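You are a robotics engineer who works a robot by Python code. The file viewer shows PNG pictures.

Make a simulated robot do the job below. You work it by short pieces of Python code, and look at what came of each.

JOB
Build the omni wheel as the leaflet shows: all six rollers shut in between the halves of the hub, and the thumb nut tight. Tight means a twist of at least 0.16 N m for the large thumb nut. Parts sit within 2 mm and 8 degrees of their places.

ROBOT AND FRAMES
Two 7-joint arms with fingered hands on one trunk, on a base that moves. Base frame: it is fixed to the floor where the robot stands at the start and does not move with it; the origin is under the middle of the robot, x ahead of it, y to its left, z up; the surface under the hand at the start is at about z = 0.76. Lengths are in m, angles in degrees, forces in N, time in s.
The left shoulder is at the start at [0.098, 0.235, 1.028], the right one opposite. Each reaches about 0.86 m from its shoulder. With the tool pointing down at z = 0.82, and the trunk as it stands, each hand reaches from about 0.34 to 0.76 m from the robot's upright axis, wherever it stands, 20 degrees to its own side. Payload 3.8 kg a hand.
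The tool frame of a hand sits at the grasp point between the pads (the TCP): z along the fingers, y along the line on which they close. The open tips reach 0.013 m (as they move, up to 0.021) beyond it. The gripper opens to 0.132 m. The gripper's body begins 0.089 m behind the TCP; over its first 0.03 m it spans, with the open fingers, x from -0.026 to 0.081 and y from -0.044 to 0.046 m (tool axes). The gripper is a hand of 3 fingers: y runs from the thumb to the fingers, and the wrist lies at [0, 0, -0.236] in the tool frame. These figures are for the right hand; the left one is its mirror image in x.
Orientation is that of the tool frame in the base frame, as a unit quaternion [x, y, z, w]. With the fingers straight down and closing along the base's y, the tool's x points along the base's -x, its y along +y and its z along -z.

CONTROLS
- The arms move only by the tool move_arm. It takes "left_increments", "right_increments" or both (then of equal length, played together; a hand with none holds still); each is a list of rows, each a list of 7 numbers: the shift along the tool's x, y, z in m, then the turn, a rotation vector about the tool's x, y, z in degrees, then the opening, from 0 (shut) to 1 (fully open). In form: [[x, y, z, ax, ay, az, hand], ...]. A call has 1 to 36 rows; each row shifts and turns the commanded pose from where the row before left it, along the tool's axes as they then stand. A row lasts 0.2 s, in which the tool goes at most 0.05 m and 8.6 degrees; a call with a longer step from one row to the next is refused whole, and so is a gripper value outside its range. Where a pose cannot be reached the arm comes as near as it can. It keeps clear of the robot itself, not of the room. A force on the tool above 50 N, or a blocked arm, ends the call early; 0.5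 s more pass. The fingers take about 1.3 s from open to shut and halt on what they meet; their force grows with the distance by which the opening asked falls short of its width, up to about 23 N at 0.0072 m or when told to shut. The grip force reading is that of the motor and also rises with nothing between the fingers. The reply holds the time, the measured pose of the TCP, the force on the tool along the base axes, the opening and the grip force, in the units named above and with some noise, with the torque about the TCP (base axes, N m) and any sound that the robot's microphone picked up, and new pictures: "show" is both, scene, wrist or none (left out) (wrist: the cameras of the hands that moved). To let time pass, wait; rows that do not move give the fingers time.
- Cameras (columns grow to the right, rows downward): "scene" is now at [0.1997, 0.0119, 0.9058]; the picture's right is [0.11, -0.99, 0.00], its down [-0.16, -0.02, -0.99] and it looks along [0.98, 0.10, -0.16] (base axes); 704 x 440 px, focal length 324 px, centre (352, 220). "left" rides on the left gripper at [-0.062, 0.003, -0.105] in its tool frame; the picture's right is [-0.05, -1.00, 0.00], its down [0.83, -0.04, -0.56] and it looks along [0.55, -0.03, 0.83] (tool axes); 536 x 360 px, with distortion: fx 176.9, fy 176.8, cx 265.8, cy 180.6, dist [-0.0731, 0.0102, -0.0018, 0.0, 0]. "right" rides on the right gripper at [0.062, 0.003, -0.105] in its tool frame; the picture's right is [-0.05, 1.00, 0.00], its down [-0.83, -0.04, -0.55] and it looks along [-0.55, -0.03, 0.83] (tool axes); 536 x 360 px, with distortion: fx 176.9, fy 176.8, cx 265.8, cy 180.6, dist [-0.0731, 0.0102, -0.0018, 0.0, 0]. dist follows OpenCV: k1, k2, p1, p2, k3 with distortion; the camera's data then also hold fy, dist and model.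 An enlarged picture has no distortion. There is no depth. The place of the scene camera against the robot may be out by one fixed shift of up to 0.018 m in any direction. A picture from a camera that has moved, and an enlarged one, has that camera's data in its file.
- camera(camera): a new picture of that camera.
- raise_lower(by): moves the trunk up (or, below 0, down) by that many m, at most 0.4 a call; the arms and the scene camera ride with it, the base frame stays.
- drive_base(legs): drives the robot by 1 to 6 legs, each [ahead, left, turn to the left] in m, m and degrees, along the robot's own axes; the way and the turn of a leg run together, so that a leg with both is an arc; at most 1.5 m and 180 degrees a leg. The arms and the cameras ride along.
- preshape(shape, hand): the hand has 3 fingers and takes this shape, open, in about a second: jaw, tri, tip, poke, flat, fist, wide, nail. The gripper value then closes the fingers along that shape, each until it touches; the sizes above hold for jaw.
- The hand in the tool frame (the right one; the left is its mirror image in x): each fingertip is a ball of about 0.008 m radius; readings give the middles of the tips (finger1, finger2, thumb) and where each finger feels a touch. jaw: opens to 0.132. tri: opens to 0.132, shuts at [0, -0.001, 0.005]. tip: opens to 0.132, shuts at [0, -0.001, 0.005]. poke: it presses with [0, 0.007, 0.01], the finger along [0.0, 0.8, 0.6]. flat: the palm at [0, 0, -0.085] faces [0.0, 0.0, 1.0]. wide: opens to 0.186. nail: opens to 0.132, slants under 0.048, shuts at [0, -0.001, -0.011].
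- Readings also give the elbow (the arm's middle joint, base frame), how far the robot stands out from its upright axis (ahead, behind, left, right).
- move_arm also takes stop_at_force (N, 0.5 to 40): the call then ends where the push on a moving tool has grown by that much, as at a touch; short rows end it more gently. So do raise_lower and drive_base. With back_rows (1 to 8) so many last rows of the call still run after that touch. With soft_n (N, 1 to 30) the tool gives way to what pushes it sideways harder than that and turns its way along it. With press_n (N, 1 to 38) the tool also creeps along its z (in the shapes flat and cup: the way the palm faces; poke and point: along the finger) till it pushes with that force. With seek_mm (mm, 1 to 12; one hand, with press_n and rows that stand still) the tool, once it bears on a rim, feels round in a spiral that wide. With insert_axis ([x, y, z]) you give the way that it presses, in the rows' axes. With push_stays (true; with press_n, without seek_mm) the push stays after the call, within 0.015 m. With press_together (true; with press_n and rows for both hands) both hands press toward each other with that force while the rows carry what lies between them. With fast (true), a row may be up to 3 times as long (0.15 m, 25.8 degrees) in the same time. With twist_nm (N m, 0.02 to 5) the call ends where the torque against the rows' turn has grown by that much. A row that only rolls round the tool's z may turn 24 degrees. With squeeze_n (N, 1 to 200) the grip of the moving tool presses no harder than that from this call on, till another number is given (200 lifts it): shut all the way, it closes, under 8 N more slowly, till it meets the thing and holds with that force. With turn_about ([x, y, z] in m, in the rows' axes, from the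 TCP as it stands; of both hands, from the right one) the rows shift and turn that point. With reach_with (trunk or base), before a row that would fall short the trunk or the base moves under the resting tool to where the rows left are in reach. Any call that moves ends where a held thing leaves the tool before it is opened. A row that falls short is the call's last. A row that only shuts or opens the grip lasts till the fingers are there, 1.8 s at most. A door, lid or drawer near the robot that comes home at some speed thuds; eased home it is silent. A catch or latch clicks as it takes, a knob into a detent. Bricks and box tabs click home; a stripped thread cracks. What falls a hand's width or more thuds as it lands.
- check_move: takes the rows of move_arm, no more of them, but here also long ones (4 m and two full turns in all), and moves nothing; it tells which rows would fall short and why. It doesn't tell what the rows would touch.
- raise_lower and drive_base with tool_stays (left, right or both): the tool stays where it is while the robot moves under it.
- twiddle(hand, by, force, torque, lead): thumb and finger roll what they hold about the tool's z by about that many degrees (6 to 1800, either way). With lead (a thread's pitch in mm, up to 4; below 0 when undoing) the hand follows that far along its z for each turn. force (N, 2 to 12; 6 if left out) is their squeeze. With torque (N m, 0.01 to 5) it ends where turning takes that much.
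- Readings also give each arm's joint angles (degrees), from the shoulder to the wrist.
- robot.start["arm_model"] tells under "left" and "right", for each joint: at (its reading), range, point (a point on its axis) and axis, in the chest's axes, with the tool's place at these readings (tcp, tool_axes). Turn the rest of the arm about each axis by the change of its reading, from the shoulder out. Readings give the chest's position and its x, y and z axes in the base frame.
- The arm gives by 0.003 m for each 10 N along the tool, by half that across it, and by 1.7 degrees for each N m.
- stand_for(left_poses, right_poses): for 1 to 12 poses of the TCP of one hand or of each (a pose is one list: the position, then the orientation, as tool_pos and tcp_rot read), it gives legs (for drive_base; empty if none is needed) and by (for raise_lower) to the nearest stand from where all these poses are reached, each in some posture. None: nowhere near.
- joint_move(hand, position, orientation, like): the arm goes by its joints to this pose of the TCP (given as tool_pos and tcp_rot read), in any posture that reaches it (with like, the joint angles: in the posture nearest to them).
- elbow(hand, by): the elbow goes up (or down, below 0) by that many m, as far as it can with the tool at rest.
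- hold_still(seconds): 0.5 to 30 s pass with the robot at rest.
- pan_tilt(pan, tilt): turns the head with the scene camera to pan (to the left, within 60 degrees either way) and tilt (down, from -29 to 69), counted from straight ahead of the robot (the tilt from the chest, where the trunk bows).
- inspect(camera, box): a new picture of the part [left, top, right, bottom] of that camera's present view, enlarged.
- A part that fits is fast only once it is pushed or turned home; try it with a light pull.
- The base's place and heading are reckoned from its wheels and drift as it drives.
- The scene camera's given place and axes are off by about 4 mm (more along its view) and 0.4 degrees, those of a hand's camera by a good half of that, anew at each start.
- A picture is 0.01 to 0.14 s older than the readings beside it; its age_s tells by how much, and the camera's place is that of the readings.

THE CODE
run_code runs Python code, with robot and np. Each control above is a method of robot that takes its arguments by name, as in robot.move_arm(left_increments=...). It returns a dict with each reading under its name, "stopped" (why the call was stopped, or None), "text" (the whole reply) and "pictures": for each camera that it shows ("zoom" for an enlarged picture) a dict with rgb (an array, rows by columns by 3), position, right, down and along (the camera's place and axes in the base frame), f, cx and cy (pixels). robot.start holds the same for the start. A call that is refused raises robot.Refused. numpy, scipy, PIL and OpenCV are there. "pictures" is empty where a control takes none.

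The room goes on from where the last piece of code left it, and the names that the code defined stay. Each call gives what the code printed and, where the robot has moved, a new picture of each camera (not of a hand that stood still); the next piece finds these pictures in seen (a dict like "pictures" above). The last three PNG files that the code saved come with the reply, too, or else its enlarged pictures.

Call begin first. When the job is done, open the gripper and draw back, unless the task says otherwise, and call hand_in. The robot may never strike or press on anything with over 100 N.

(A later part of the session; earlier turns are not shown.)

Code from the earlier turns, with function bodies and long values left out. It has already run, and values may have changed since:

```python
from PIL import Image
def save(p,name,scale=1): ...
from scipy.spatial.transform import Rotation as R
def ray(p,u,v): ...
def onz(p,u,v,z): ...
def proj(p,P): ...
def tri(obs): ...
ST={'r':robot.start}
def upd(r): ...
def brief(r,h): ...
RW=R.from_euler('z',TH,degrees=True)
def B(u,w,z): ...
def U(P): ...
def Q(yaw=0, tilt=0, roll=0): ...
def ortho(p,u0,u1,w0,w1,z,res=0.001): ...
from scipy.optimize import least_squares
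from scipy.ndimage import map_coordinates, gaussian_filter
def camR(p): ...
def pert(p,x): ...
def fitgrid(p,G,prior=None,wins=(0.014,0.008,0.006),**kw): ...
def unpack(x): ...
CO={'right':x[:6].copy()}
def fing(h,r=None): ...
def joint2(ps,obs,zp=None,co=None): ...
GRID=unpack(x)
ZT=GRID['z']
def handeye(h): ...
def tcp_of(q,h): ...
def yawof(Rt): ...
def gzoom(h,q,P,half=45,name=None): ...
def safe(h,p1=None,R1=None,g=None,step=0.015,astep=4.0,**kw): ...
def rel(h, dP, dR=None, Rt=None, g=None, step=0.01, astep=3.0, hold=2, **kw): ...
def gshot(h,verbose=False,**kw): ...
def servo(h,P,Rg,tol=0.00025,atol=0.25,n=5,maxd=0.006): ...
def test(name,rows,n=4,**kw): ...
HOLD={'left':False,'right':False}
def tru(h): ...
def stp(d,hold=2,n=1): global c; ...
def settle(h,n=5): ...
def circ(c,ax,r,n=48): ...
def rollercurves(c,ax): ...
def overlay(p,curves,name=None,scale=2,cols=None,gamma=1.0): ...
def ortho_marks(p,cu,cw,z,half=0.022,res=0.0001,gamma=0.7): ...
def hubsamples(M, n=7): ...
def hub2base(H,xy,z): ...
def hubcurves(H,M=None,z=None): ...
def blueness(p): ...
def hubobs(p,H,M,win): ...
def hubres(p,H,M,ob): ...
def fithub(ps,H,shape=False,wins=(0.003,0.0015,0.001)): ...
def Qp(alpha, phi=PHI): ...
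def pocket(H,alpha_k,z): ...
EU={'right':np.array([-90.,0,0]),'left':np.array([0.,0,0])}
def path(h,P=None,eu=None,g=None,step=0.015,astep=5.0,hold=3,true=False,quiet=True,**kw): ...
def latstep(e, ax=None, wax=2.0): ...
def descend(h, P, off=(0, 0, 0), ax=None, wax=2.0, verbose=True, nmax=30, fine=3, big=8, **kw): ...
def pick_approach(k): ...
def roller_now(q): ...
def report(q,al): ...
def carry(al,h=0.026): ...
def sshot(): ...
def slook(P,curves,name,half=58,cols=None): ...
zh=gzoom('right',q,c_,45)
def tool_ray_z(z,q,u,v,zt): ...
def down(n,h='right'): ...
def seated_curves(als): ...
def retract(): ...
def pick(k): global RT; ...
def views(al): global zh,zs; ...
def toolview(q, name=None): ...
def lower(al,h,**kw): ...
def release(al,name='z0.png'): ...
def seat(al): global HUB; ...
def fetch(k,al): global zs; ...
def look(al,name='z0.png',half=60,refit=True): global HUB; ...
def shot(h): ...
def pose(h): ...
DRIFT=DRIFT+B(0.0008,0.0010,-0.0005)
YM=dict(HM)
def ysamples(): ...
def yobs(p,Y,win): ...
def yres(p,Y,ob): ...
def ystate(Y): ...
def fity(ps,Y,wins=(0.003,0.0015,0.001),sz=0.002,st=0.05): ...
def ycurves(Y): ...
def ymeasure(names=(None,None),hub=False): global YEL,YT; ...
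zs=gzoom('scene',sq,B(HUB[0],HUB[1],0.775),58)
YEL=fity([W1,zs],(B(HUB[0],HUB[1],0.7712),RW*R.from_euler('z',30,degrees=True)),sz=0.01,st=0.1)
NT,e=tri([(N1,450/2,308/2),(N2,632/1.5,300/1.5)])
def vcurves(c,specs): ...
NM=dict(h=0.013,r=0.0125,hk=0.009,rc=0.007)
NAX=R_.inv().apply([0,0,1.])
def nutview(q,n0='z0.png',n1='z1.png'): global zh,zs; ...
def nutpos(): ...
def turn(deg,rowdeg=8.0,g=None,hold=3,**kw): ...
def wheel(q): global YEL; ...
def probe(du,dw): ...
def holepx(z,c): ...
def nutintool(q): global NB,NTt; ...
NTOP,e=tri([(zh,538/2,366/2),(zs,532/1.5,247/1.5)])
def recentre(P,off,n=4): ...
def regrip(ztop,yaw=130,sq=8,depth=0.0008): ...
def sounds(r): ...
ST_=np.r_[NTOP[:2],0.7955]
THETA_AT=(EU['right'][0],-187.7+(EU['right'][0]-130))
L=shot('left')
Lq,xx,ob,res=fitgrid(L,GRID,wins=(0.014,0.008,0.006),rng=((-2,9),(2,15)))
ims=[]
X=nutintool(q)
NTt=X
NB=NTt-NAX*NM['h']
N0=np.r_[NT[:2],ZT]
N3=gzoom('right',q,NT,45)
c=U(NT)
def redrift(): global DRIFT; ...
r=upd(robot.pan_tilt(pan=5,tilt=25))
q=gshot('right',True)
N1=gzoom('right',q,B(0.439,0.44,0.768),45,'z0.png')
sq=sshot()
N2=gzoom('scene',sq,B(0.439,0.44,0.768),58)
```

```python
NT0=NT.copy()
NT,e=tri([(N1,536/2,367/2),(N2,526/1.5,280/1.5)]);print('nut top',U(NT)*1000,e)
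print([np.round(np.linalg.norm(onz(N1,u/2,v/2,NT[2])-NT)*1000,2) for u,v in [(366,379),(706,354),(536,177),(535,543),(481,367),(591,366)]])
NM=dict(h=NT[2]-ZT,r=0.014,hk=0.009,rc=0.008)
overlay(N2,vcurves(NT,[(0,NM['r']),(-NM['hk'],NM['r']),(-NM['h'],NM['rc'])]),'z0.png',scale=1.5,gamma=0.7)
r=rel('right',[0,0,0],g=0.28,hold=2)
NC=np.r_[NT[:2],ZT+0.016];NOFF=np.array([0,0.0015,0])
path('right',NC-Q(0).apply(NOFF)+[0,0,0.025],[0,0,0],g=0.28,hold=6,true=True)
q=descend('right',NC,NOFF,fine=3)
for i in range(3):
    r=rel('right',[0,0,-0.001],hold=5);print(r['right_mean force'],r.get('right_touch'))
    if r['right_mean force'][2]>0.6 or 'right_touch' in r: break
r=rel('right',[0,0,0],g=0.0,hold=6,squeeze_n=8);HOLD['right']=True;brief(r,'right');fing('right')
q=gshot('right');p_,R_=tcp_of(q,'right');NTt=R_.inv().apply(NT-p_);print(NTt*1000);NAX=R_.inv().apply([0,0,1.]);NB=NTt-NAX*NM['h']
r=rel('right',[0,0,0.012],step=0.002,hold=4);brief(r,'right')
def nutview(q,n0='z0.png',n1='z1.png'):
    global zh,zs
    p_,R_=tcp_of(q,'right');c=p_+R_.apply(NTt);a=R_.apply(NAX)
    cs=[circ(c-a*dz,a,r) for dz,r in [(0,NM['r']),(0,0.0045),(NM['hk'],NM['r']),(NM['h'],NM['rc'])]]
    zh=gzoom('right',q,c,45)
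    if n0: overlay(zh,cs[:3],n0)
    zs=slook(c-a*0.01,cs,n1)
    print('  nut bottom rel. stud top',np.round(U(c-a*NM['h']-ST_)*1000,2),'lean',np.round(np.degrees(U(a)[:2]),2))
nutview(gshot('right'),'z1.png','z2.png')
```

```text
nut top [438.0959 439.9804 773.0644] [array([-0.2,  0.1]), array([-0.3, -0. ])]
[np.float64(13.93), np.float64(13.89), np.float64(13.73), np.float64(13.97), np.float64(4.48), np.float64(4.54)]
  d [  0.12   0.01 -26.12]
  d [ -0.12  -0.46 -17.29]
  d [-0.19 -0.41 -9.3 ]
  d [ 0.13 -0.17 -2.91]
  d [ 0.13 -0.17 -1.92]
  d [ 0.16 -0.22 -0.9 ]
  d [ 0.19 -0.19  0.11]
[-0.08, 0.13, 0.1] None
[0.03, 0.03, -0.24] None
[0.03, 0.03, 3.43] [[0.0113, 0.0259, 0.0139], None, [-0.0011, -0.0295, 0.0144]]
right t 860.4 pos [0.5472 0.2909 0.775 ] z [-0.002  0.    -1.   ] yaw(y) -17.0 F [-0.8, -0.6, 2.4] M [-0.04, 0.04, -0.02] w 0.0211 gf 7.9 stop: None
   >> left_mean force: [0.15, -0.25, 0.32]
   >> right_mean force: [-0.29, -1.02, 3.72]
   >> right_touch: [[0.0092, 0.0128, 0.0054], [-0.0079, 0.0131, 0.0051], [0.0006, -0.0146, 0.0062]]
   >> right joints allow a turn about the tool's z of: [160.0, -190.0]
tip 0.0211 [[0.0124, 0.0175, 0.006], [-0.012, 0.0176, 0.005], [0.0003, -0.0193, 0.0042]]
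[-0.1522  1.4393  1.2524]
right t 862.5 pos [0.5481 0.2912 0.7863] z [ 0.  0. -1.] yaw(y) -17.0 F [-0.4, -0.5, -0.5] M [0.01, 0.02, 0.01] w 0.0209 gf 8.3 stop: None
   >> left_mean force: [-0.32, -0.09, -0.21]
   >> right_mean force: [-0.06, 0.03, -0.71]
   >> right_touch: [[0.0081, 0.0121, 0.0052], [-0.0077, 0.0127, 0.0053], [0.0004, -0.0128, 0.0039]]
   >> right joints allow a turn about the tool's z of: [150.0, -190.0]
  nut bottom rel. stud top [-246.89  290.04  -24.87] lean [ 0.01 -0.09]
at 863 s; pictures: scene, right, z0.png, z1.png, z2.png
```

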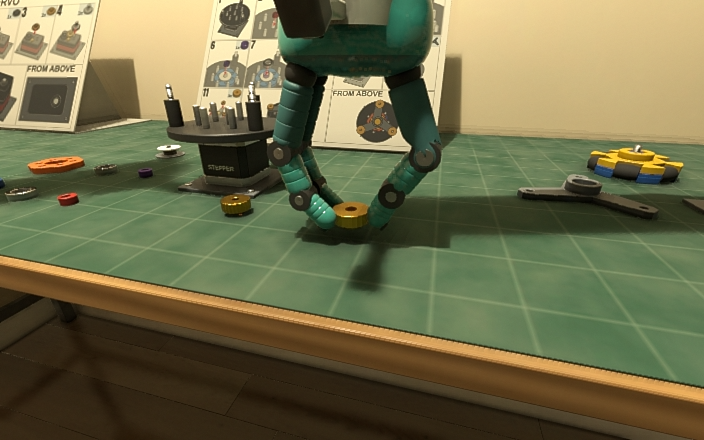

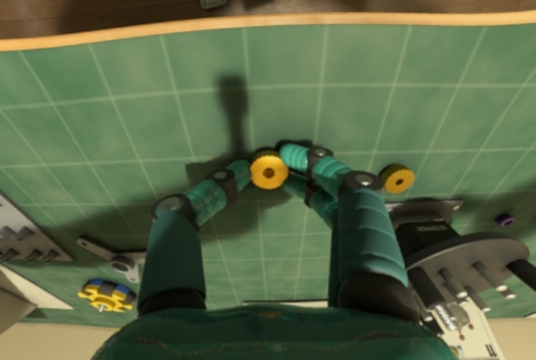

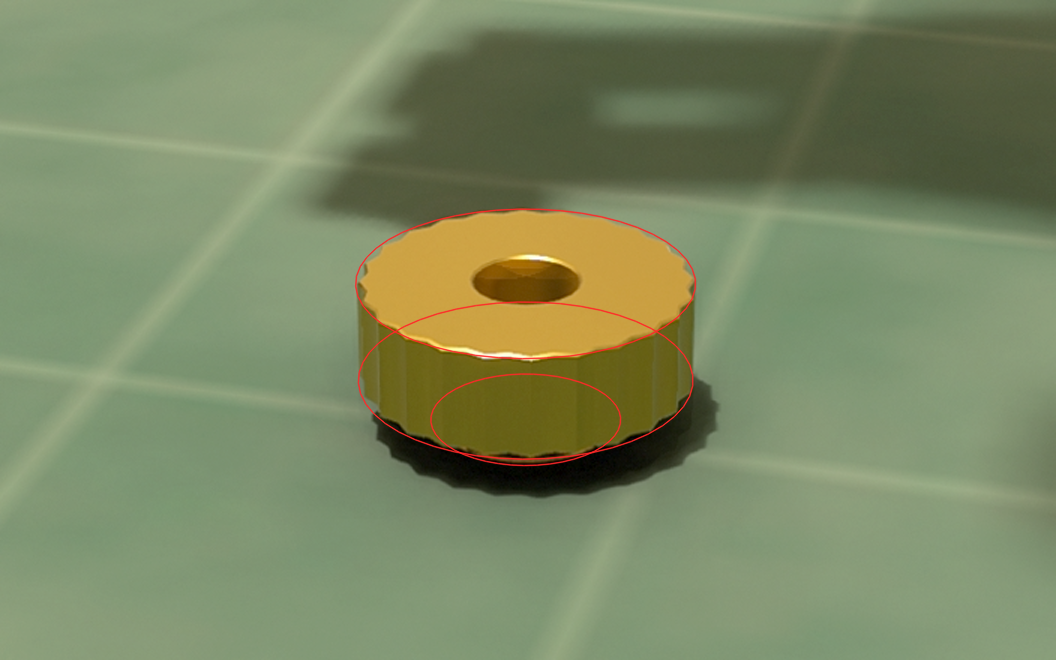

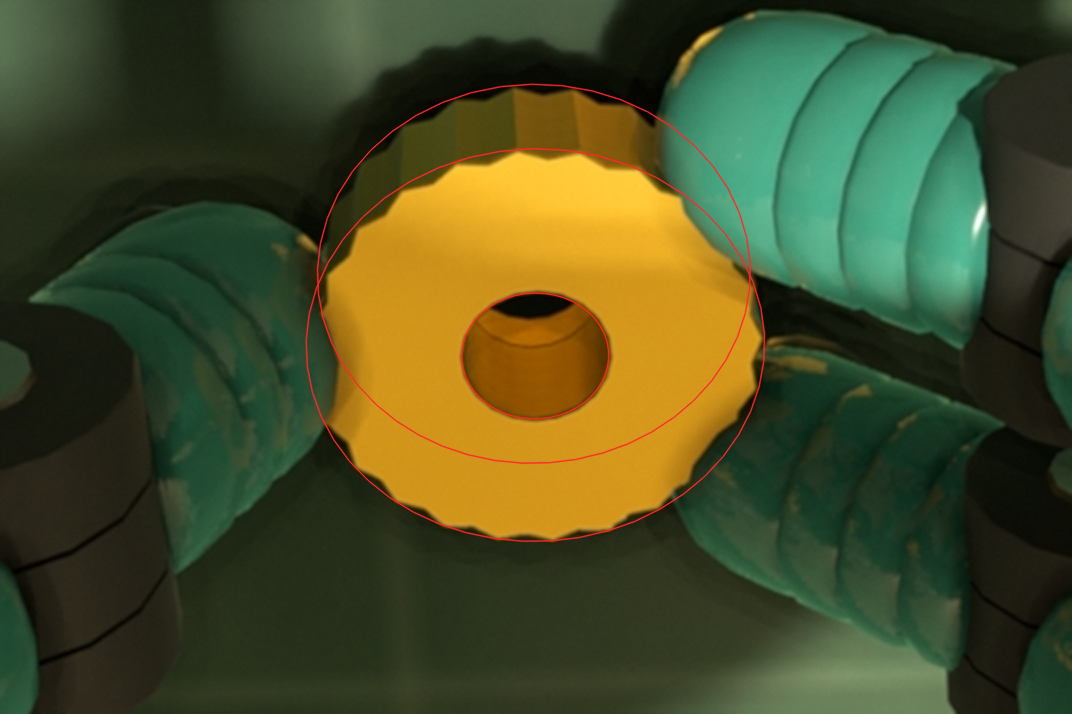

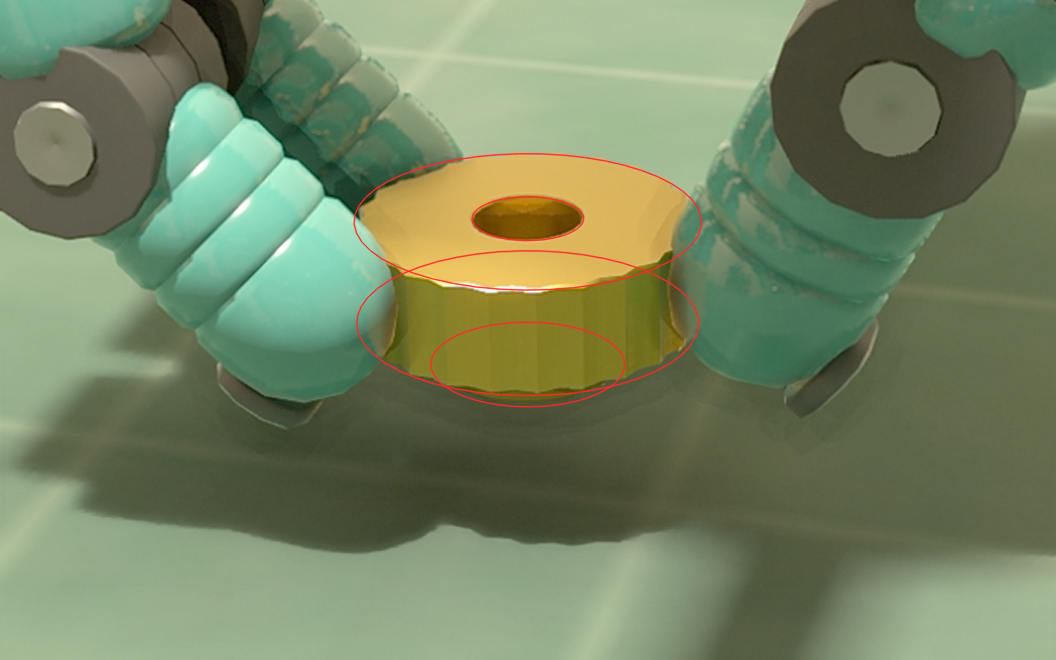

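```python
path('right',np.r_[pose('right')[0][:2],0.86])
path('right',B(0.50,0.22,0.87))
r=upd(robot.drive_base(legs=[[0.12,0,0]]));print(r['stopped'],r['robot x, y, heading'])
settle('right');redrift()
r=upd(robot.pan_tilt(pan=-32,tilt=18))
path('right',B(0.69,0.155,0.86),[125,0,0],hold=6);print(ST['r']['right_joint angles'],ST['r']["right joints allow a turn about the tool's z of"])
q=gshot('right',True);wheel(q)
zh=gzoom('right',q,ST_,45);sq=sshot();zs=gzoom('scene',sq,ST_,58)
cs=vcurves(ST_,[(0,0.003),(-0.003,0.004),(-0.009,0.004)])
overlay(zh,cs[:1],'z0.png');overlay(zs,cs,'z1.png',scale=1.5);print(U(ST_))
```

```text
None [0.2587, 0.2999, -7.5]
drift 192 0.047573892876917864 [ 1.8538  0.9401 -0.5169] [ 0.0125 -0.0399  0.2663]
[93.0, 82.9, -46.6, 109.7, 96.0, -99.9, -154.8] [320.0, -10.0]
  grid n 192 med 0.04 d [ 0.5   2.25 -0.27] [-0.04  0.07 -0.12]
  yellow centre [684.78 150.36] height 11.90 angle 28.57 lean [-0.22  0.1 ] n [7, 29] med px 0.23
[0.6852 0.1501 0.7955]
at 879 s; pictures: scene, right, left, z0.png, z1.png
```

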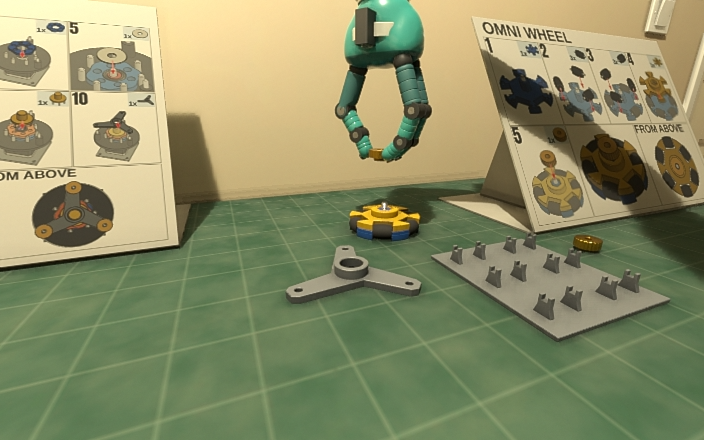

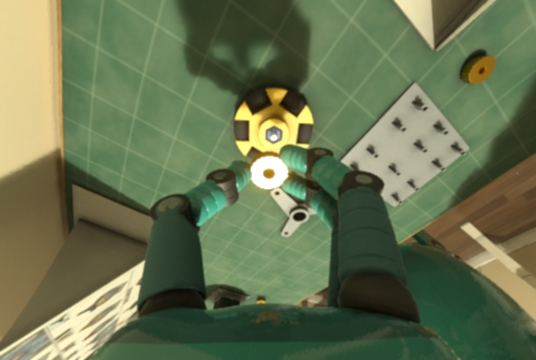

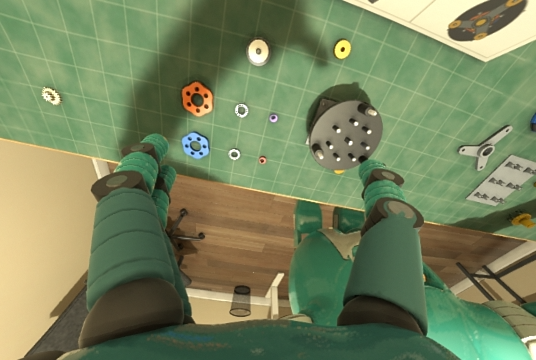

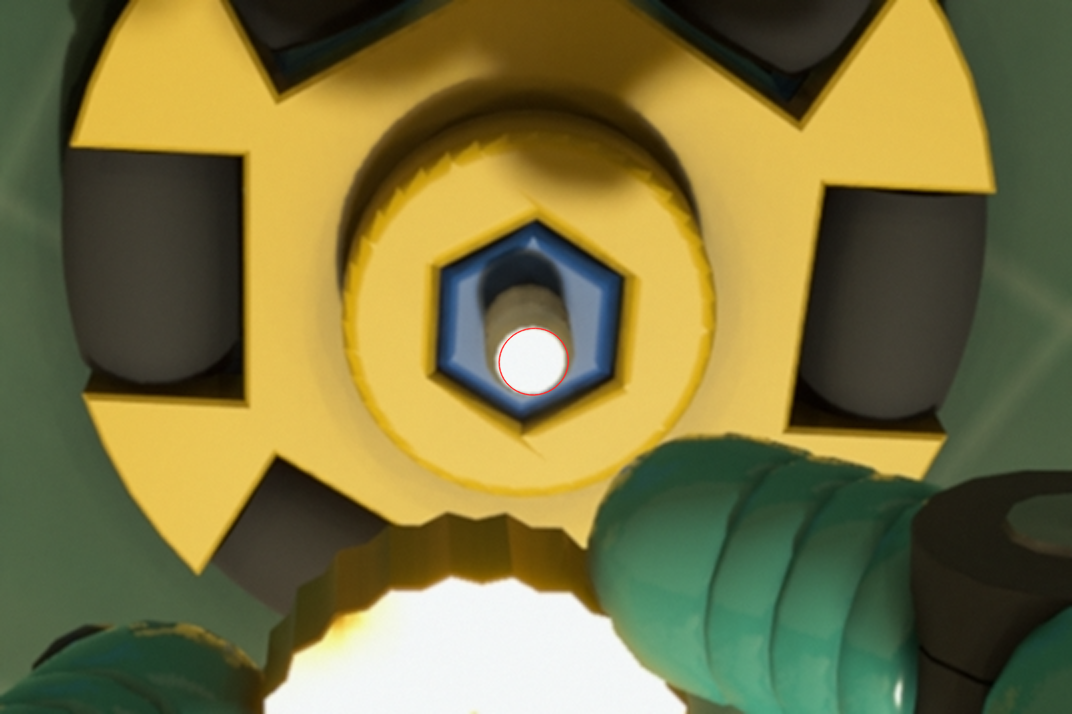

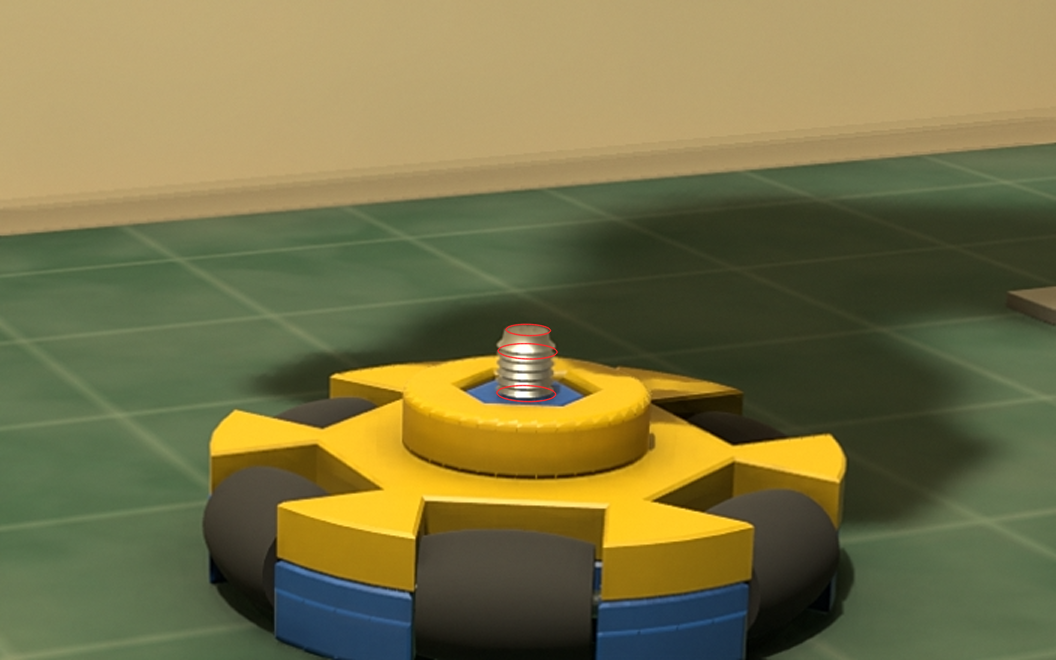

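```python
ST_=onz(zh,532/2,361/2,0.7955);print(U(ST_))
def holepx(z,c,rad=0.0045):
    im=np.asarray(z['rgb']).astype(float);u,v=proj(z,c)[0];rr=np.linalg.norm(proj(z,c+z['right']*rad)[0]-[u,v])
    L=gaussian_filter(im[...,0]+im[...,1],1.0);pts=[]
    for a in np.linspace(0,2*np.pi,48,endpoint=False):
        t=np.linspace(0.6,1.4,43)*rr;pr=map_coordinates(L,[v+t*np.sin(a)*0.87-.5,u+t*np.cos(a)-.5],order=1)
        gr=np.abs(np.gradient(pr));j=np.argmax(gr);pts.append([u+t[j]*np.cos(a),v+t[j]*np.sin(a)*0.87])
    pts=np.array(pts)
    so=least_squares(lambda x:np.hypot(pts[:,0]-x[0],(pts[:,1]-x[1])/0.87)-x[2],[u,v,rr],loss='cauchy',f_scale=0.7)
    return so.x
X=nutintool(q);print(X*1000,NTt*1000);NTt=X;NB=NTt-NAX*NM['h']
path('right',ST_+[0,0,0.015]-Q(125).apply(NB),[125,0,0],hold=6,true=True)
q=descend('right',ST_+[0,0,0.001],NB,fine=3)
for i in range(9):
    q,c=nutpos();s=latstep(-RW.apply([c[0],c[1],0]))*0.9
    r=rel('right',s+[0,0,-0.001],hold=6);F=r['right_mean force'];q,c=nutpos();print(np.round(c*1000,2),F,sounds(r))
    if F[2]>0.6: break
nutview(q)
```

```text
[0.6854 0.1501 0.7955]
[-0.4385  1.5581  1.2524] [-0.1522  1.4393  1.2524]
  d [  0.25  -0.15 -14.3 ]
  d [ 0.24 -0.03 -6.24]
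  d [ 0.09  0.13 -3.09]
  d [ 0.07  0.13 -1.92]
  d [ 0.06  0.1  -0.74]
  d [ 0.05  0.15 -0.79]
  d [-0.07  0.18  0.92]
  grid n 174 med 0.04 d [ 0.54  2.68 -0.19] [-0.14  0.08 -0.11]
[ 0.09 -0.19 -1.05] [0.04, 0.08, -0.56] []
  grid n 178 med 0.05 d [ 0.55  2.69 -0.19] [-0.14  0.08 -0.1 ]
[ 0.02 -0.13 -2.51] [0.04, 0.72, -0.92] []
[ 0.05 -0.09 -2.72] [-0.13, 0.44, -0.79] []
[ 0.04 -0.05 -3.12] [-0.02, -0.01, 1.74] []
  nut bottom rel. stud top [ 0.04 -0.05 -3.12] lean [ 0.05 -0.05]
at 895 s; pictures: scene, right, z0.png, z1.png
```

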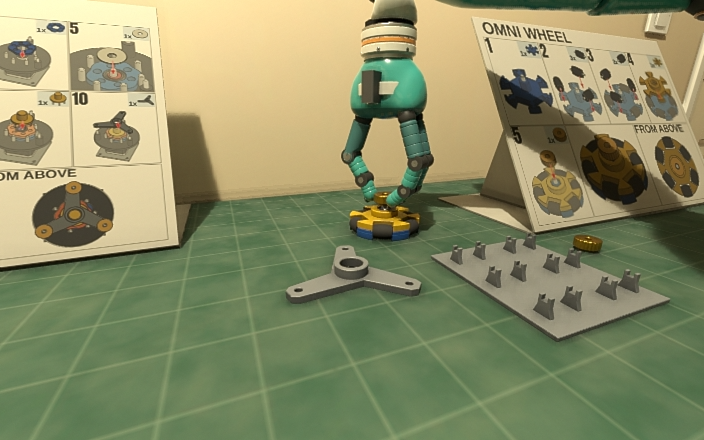

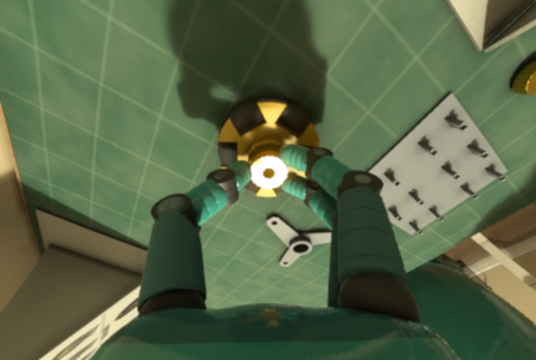

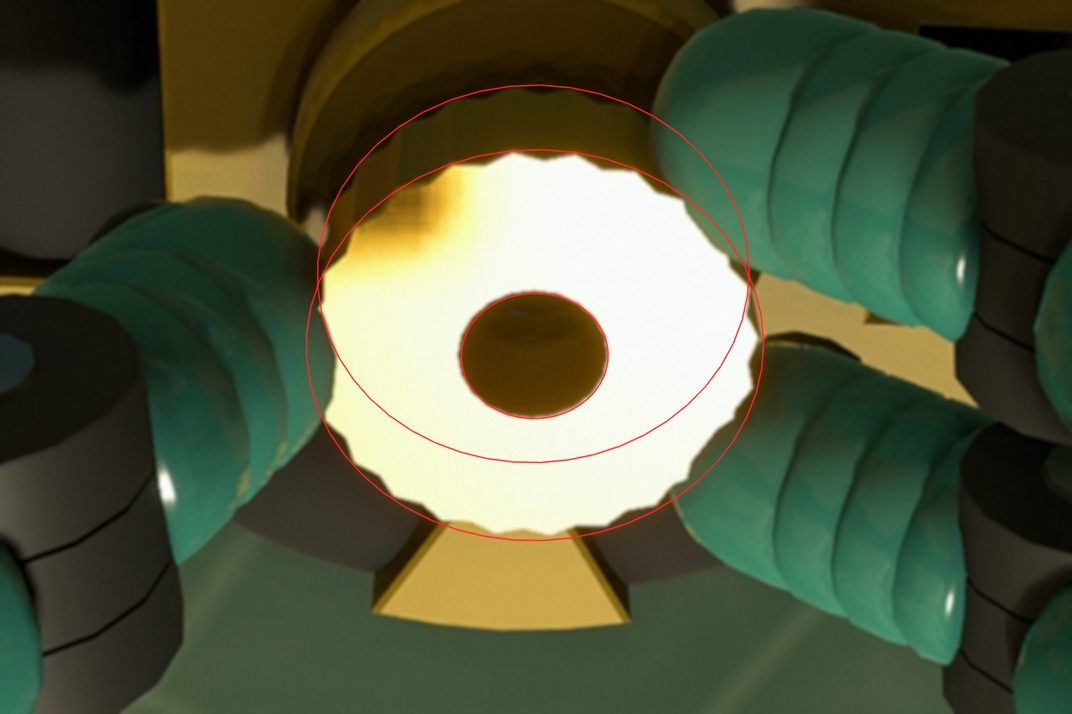

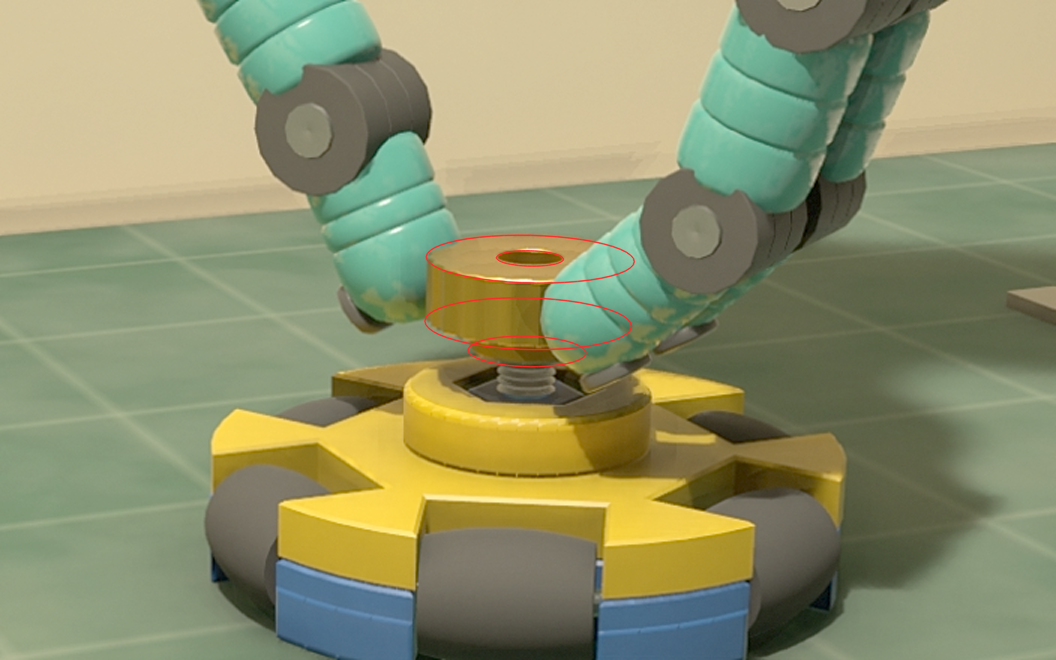

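```python
DRIFT=DRIFT+B(0.0004,0.0015,0)
def stroke(total,part=45,press=2.5,tw=0.08):
    for k in range(int(round(total/part))):
        r=turn(part,press_n=press,twist_nm=tw);q,c=nutpos()
        print(round(EU['right'][0]),np.round(c*1000,2),r['right_mean force'],r['right_moment'],r['stopped'],np.round((nutintool(q)-NTt)*1000,2),sounds(r))
        if r['stopped']: break
    return q,r
q,r=stroke(315)
wheel(q);nutview(q)
```

```text
80 [-0.24  0.   -3.49] [-0.39, -0.83, 1.72] [0.0, 0.05, 0.01] None [-0.13 -0.5   0.  ] []
35 [-0.26  0.13 -3.73] [0.06, -0.19, 1.92] [-0.01, -0.02, 0.01] None [-0.37 -0.4   0.  ] []
-10 [-0.06  0.12 -4.07] [0.45, 0.47, 1.93] [0.01, -0.04, 0.05] None [-0.53 -0.26  0.  ] []
-55 [-0.04 -0.41 -4.37] [1.24, 1.52, 1.91] [0.02, 0.0, 0.02] None [-0.54  0.01  0.  ] []
-100 [ 0.22 -0.5  -4.62] [0.84, 0.48, 2.41] [-0.04, -0.02, 0.01] None [-0.49 -0.21 -0.  ] []
-145 [-0.25 -0.75 -4.62] [1.09, -0.11, 1.66] [-0.05, 0.02, 0.06] None [-0.44 -0.33  0.  ] []
-190 [-0.37 -0.82 -5.01] [0.58, -0.93, 2.17] [0.0, 0.0, 0.05] None [-0.8  -0.18  0.  ] []
  yellow centre [684.48 149.39] height 11.85 angle 27.10 lean [-0.36  0.13] n [40, 33] med px 0.27
  nut bottom rel. stud top [-0.37 -0.82 -5.01] lean [-0.03 -0.21]
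at 910 s; pictures: scene, right, z0.png, z1.png
```

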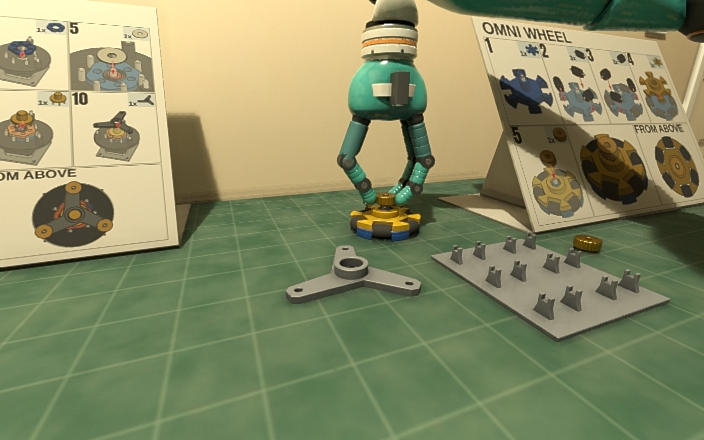

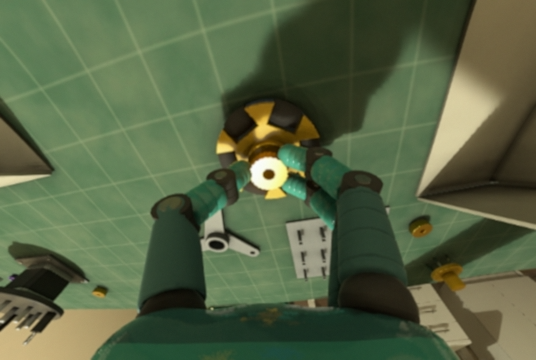

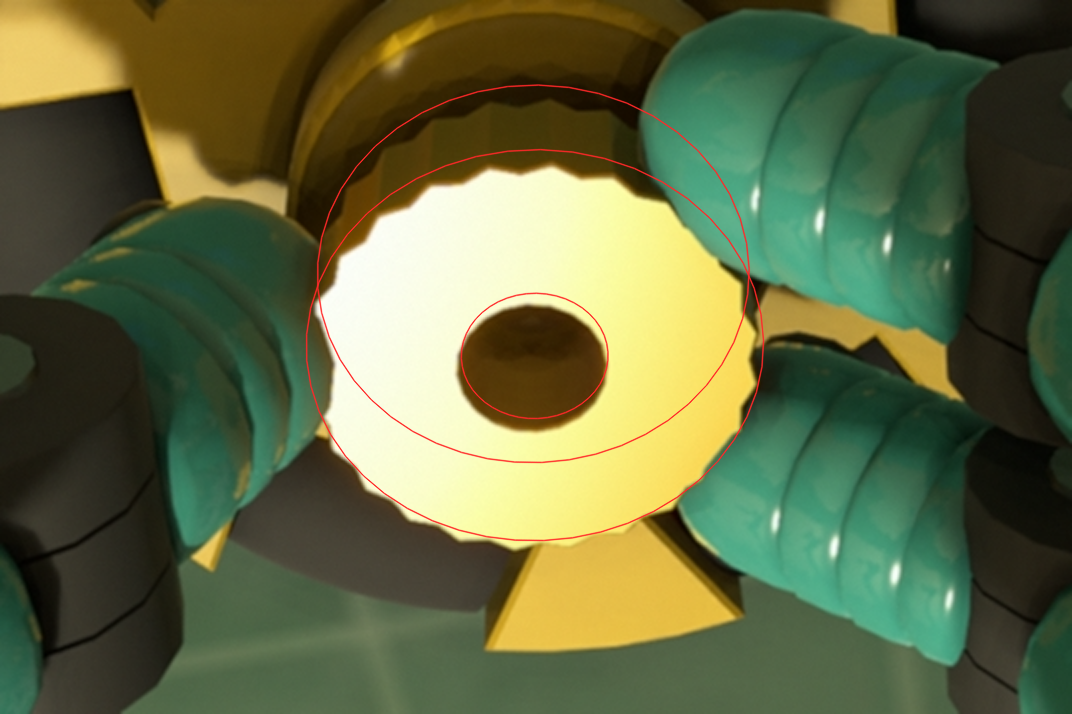

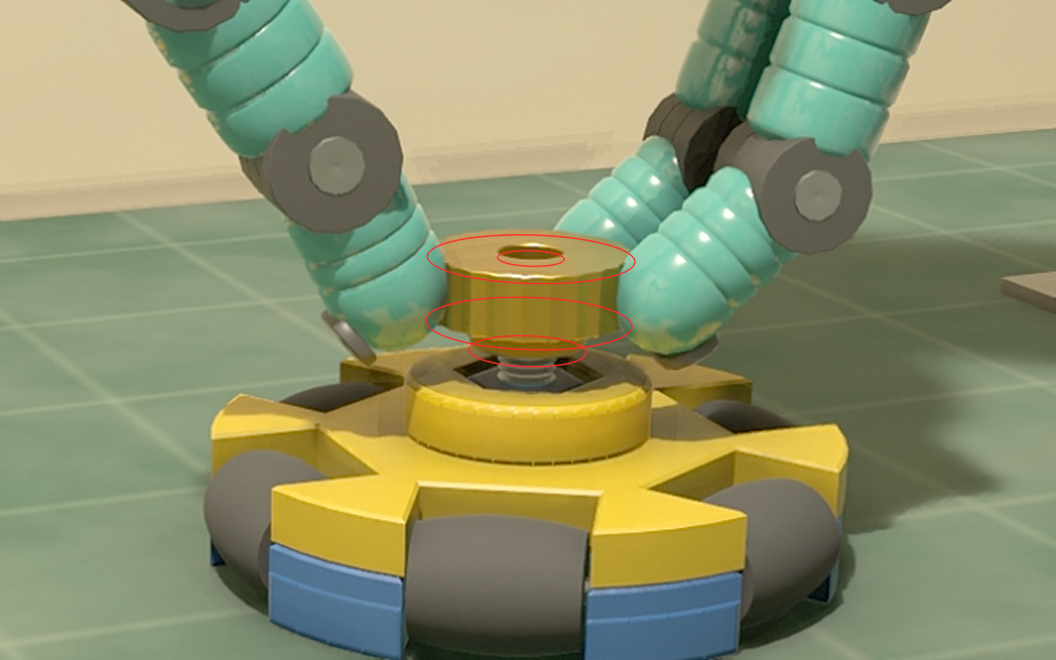

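```python
def letgo():
    r=rel('right',[0,0,0],g=0.27,hold=4);return r
def nuttop(zpred,name=None):
    global NTOP,ST_
    q=gshot('right');c=np.r_[NTOP[:2],zpred]
    for it in range(2):
        z=gzoom('right',q,c,45) if it==0 else z
        x=holepx(z,c);c=onz(z,x[0],x[1],zpred)
    # height from the head camera: outline of the top hole
    sq=sshot();zs=gzoom('scene',sq,c-[0,0,0.008],58);L=gaussian_filter(np.asarray(zs['rgb']).astype(float)[...,:2].sum(2),0.7)
    o,d=ray(z,x[0],x[1]);best=[]
    for dz in np.arange(-0.002,0.00201,0.0001):
        cc=o+d*(zpred+dz-o[2])/d[2]
        a=proj(zs,circ(cc,np.array([0,0,1.]),0.0034));b=proj(zs,circ(cc,np.array([0,0,1.]),0.0058))
        best.append((map_coordinates(L,[b[:,1]-.5,b[:,0]-.5],order=1).clip(0,330).mean()-map_coordinates(L,[a[:,1]-.5,a[:,0]-.5],order=1).mean(),dz,cc))
    s,dz,cc=max(best,key=lambda t:t[0])
    NTOP=cc;ST_=np.r_[cc[:2],0.7955];print('  nut top',np.round(U(cc)*1000,2),'vs predicted',round(dz*1000,2),'score',round(s))
    if name: overlay(zs,vcurves(cc,[(0,NM['r']),(0,0.0045)]),name,scale=1.5,gamma=0.7)
    return q
def regrip(yaw=125,sq=8,depth=0.0012):
    r=turn(-(yaw-EU['right'][0]),hold=0)
    path('right',None,[yaw,0,0],hold=4,true=True)
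    q,e=recentre(NTOP,np.array([NTt[0],NTt[1],depth]))
    r=rel('right',[0,0,0],g=0.0,hold=5,squeeze_n=sq)
    print('  regrip err',np.round(U(e)*1000,2),r['right_mean force'],r['right_width'],r['right_grip_force'])
    return r
NTt=np.array([-0.0001,0.0012,0.0012]);NB=NTt-NAX*NM['h'];NTOP=np.r_[ST_[:2]+B(-0.0005,-0.0008,0)[:2],0.8045]
letgo();nuttop(0.8045,'z0.png')
for s in range(2):
    regrip();q,r=stroke(315,105)
    letgo();nuttop(NTOP[2]-0.0012,'z%d.png'%(s+1));wheel(gshot('right'))
    if r['stopped']: break
```

```text
nut top [684.68 149.5  804.3 ] vs predicted -0.2 score 143
  grid n 178 med 0.04 d [-2.7  -0.72  1.58] [-0.01 -0.51  0.68]
  regrip err [0.4  0.09 0.23] [0.41, -0.03, 0.08] 0.0201 5.5
21 [-0.51 -0.42 -5.68] [-1.14, -1.31, 2.22] [-0.01, 0.05, 0.04] None [-0.6   0.43  0.  ] []
-84 [-0.27  0.18 -6.42] [-1.57, 0.89, 2.63] [0.05, 0.0, 0.02] None [-0.7   0.24  0.  ] []
-189 [-0.27  0.02 -6.91] [1.08, -0.14, 2.46] [0.04, -0.04, -0.01] None [-1.05  0.37  0.  ] []
  nut top [684.34 149.22 803.2 ] vs predicted 0.1 score 143
  yellow centre [683.99 149.29] height 11.95 angle 25.36 lean [-0.43  0.19] n [42, 37] med px 0.34
  regrip err [ 0.   -0.14 -0.21] [0.51, 0.02, 0.03] 0.0191 8.2
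21 [ 0.15 -0.05 -6.17] [-0.94, -0.98, 2.42] [0.03, 0.02, 0.0] None [-0.22  0.64  0.  ] []
-84 [ 0.03  0.57 -6.6 ] [-0.42, 1.15, 2.39] [0.01, -0.01, 0.04] None [0.08 0.07 0.  ] []
-189 [-0.05  0.92 -6.98] [1.16, 0.2, 2.54] [-0.01, -0.03, 0.05] None [-0.31  0.28  0.  ] []
  nut top [684.37 149.77 802.1 ] vs predicted 0.1 score 143
  yellow centre [684.   149.78] height 11.96 angle 23.79 lean [-0.43  0.23] n [49, 35] med px 0.42
at 966 s; pictures: scene, right, z0.png, z1.png, z2.png
```

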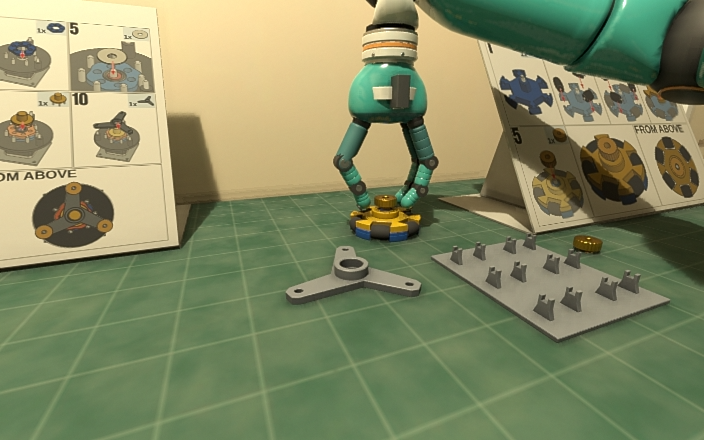

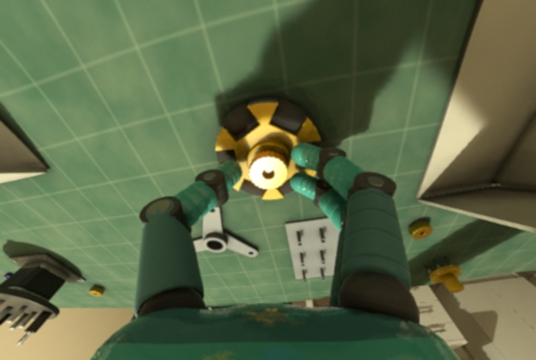

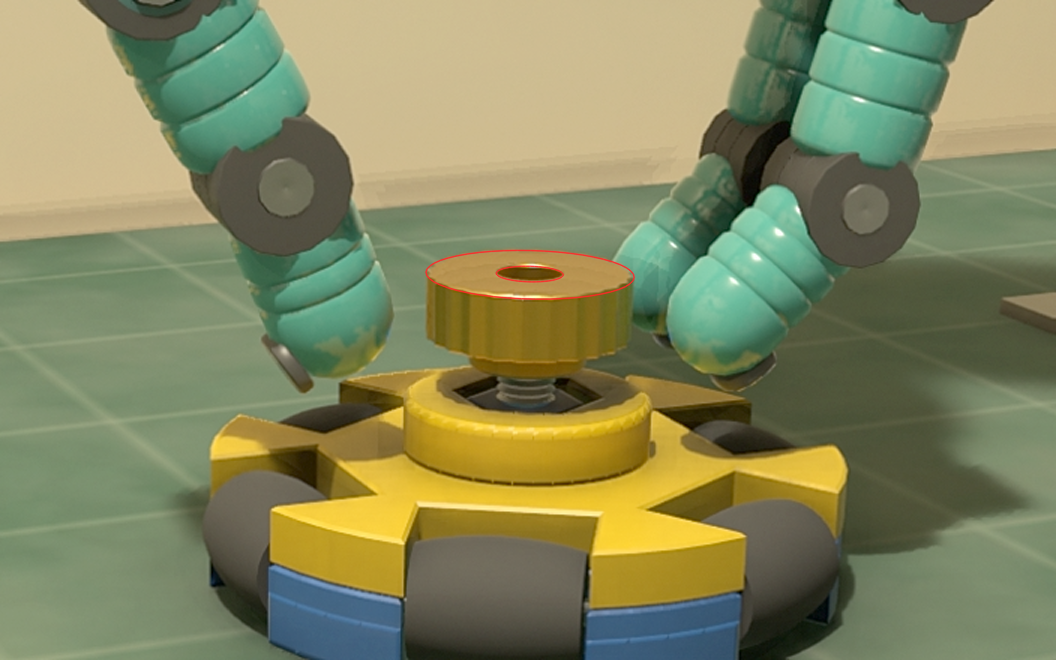

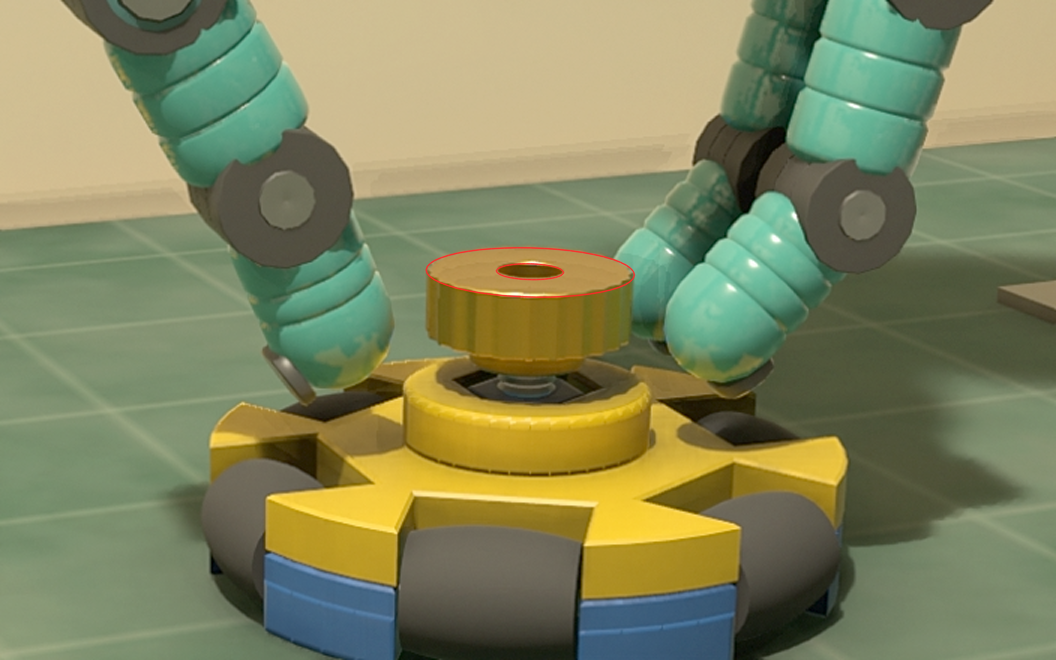

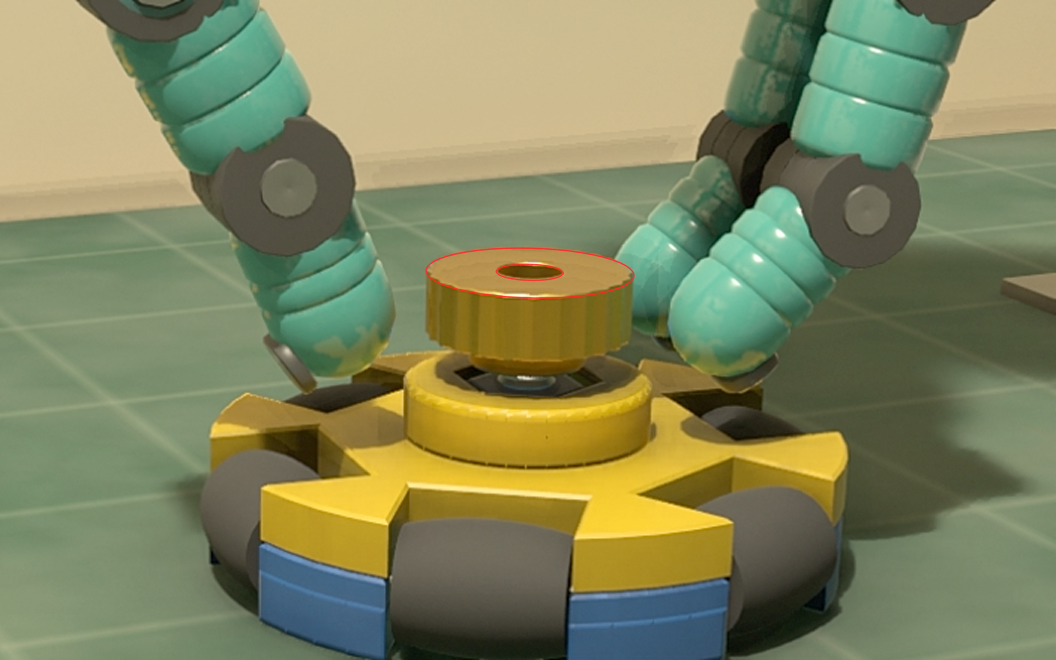

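```python
print(ST['r']['right_joint angles'],U(np.array(ST['r']['right_elbow'])))
r=rel('right',[0,0,0.025],step=0.005,hold=2)
r=turn(-180,hold=2);print(ST['r']['right_joint angles'],U(np.array(ST['r']['right_elbow'])))
r=upd(robot.elbow(hand='right',by=1.09-ST['r']['right_elbow'][2]));brief(r,'right');print(r['right_joint angles'],U(np.array(r['right_elbow'])))
```

```text
[71.0, 72.6, -25.3, 111.4, 83.1, -106.7, 158.1] [ 0.5123 -0.0852  0.9566]
[78.4, 79.0, -32.9, 111.7, 89.6, -102.9, -21.3] [ 0.5104 -0.0933  0.9953]
right t 974.1 pos [ 0.6974 -0.058   0.8282] z [-0.001  0.004 -1.   ] yaw(y) -26.2 F [-0.2, -1.4, 0.7] M [0.03, -0.01, 0.03] w 0.0355 gf 0.0 stop: None
[112.1, 89.7, -78.4, 112.9, 99.5, -83.5, -22.7] [ 0.5005 -0.0935  1.0913]
at 974 s; pictures: scene, right
```

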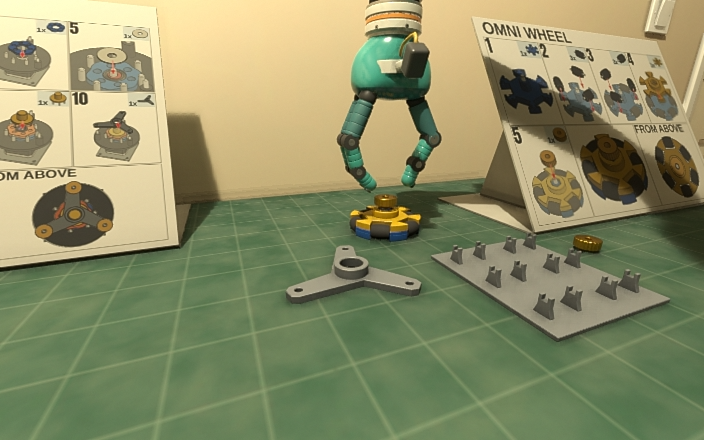

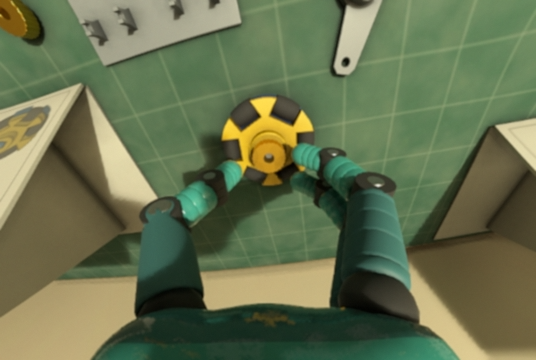

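```python
def wang():
    x=U(YEL[1].apply([1,0,0]));return np.degrees(np.arctan2(x[1],x[0]))
def wheel_any(q):
    # coarse search of the wheel's angle first, then the usual fit
    global YEL
    c=np.r_[NTOP[:2],YEL[0][2]];z=gzoom('right',q,c+[0,0,0.005],100);im=np.asarray(z['rgb']).astype(float)
    yl=(im[...,0]-im[...,2])/(im.sum(2)+10)*(im[...,0]>im[...,1]);a0=wang();best=[]
    for da in np.arange(-50,10,1.0):
        a=np.radians(a0+da+30+np.arange(6)*60);P=[]
        for rr in (0.034,0.038,0.041):
            for o in (-0.12,0,0.12): P.append(c+RW.apply(np.c_[rr*np.cos(a+o),rr*np.sin(a+o),np.full(6,YM['th'])]))
        uv=proj(z,np.vstack(P));best.append((map_coordinates(yl,[uv[:,1],uv[:,0]],order=1).mean(),da))
    b=np.array(best);m=b[:,0]>b[:,0].max()-0.1*np.ptp(b[:,0]);da=np.degrees(np.angle(np.exp(6j*np.radians(b[m,1])).sum()))/6
    if da>10: da-=60
    YEL=(c,RW*R.from_euler('z',a0+da,degrees=True));wheel(q)
r=turn(-(110-EU['right'][0]),hold=0)
path('right',NTOP-Q(110).apply(NTt)+[0,0,0.001],[110,0,0],step=0.004,hold=4,true=True)
seated=False
for s in range(4):
    regrip(110)
    for k in range(3):
        a0=wang();r=turn(90,press_n=2.5,twist_nm=0.06);q,c=nutpos()
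        print(round(EU['right'][0]),np.round(c*1000,2),r['right_mean force'] if 'right_mean force' in r else '',r['right_moment'],r['stopped'],sounds(r))
        wheel_any(q)
        if r['stopped'] or a0-wang()>5: seated=True;break
    letgo();nuttop(NTOP[2]-0.0003*(k+1),'z0.png');print(U(np.array(ST['r']['right_elbow'])))
    if seated: break
```

```text
code67:4: RuntimeWarning: invalid value encountered in scalar divide
  rows=[[0,0,0,0,0,deg/n,g]]*n+[[0,0,0,0,0,0,g]]*hold
Traceback (most recent call last):
  File "code83", line 21, in <module>
    regrip(110)
    ~~~~~~^^^^^
  File "code81", line 22, in regrip
    r=turn(-(yaw-EU['right'][0]),hold=0)
  File "code67", line 9, in turn
    return r
           ^
UnboundLocalError: cannot access local variable 'r' where it is not associated with a value
at 980 s; pictures: scene, right
```

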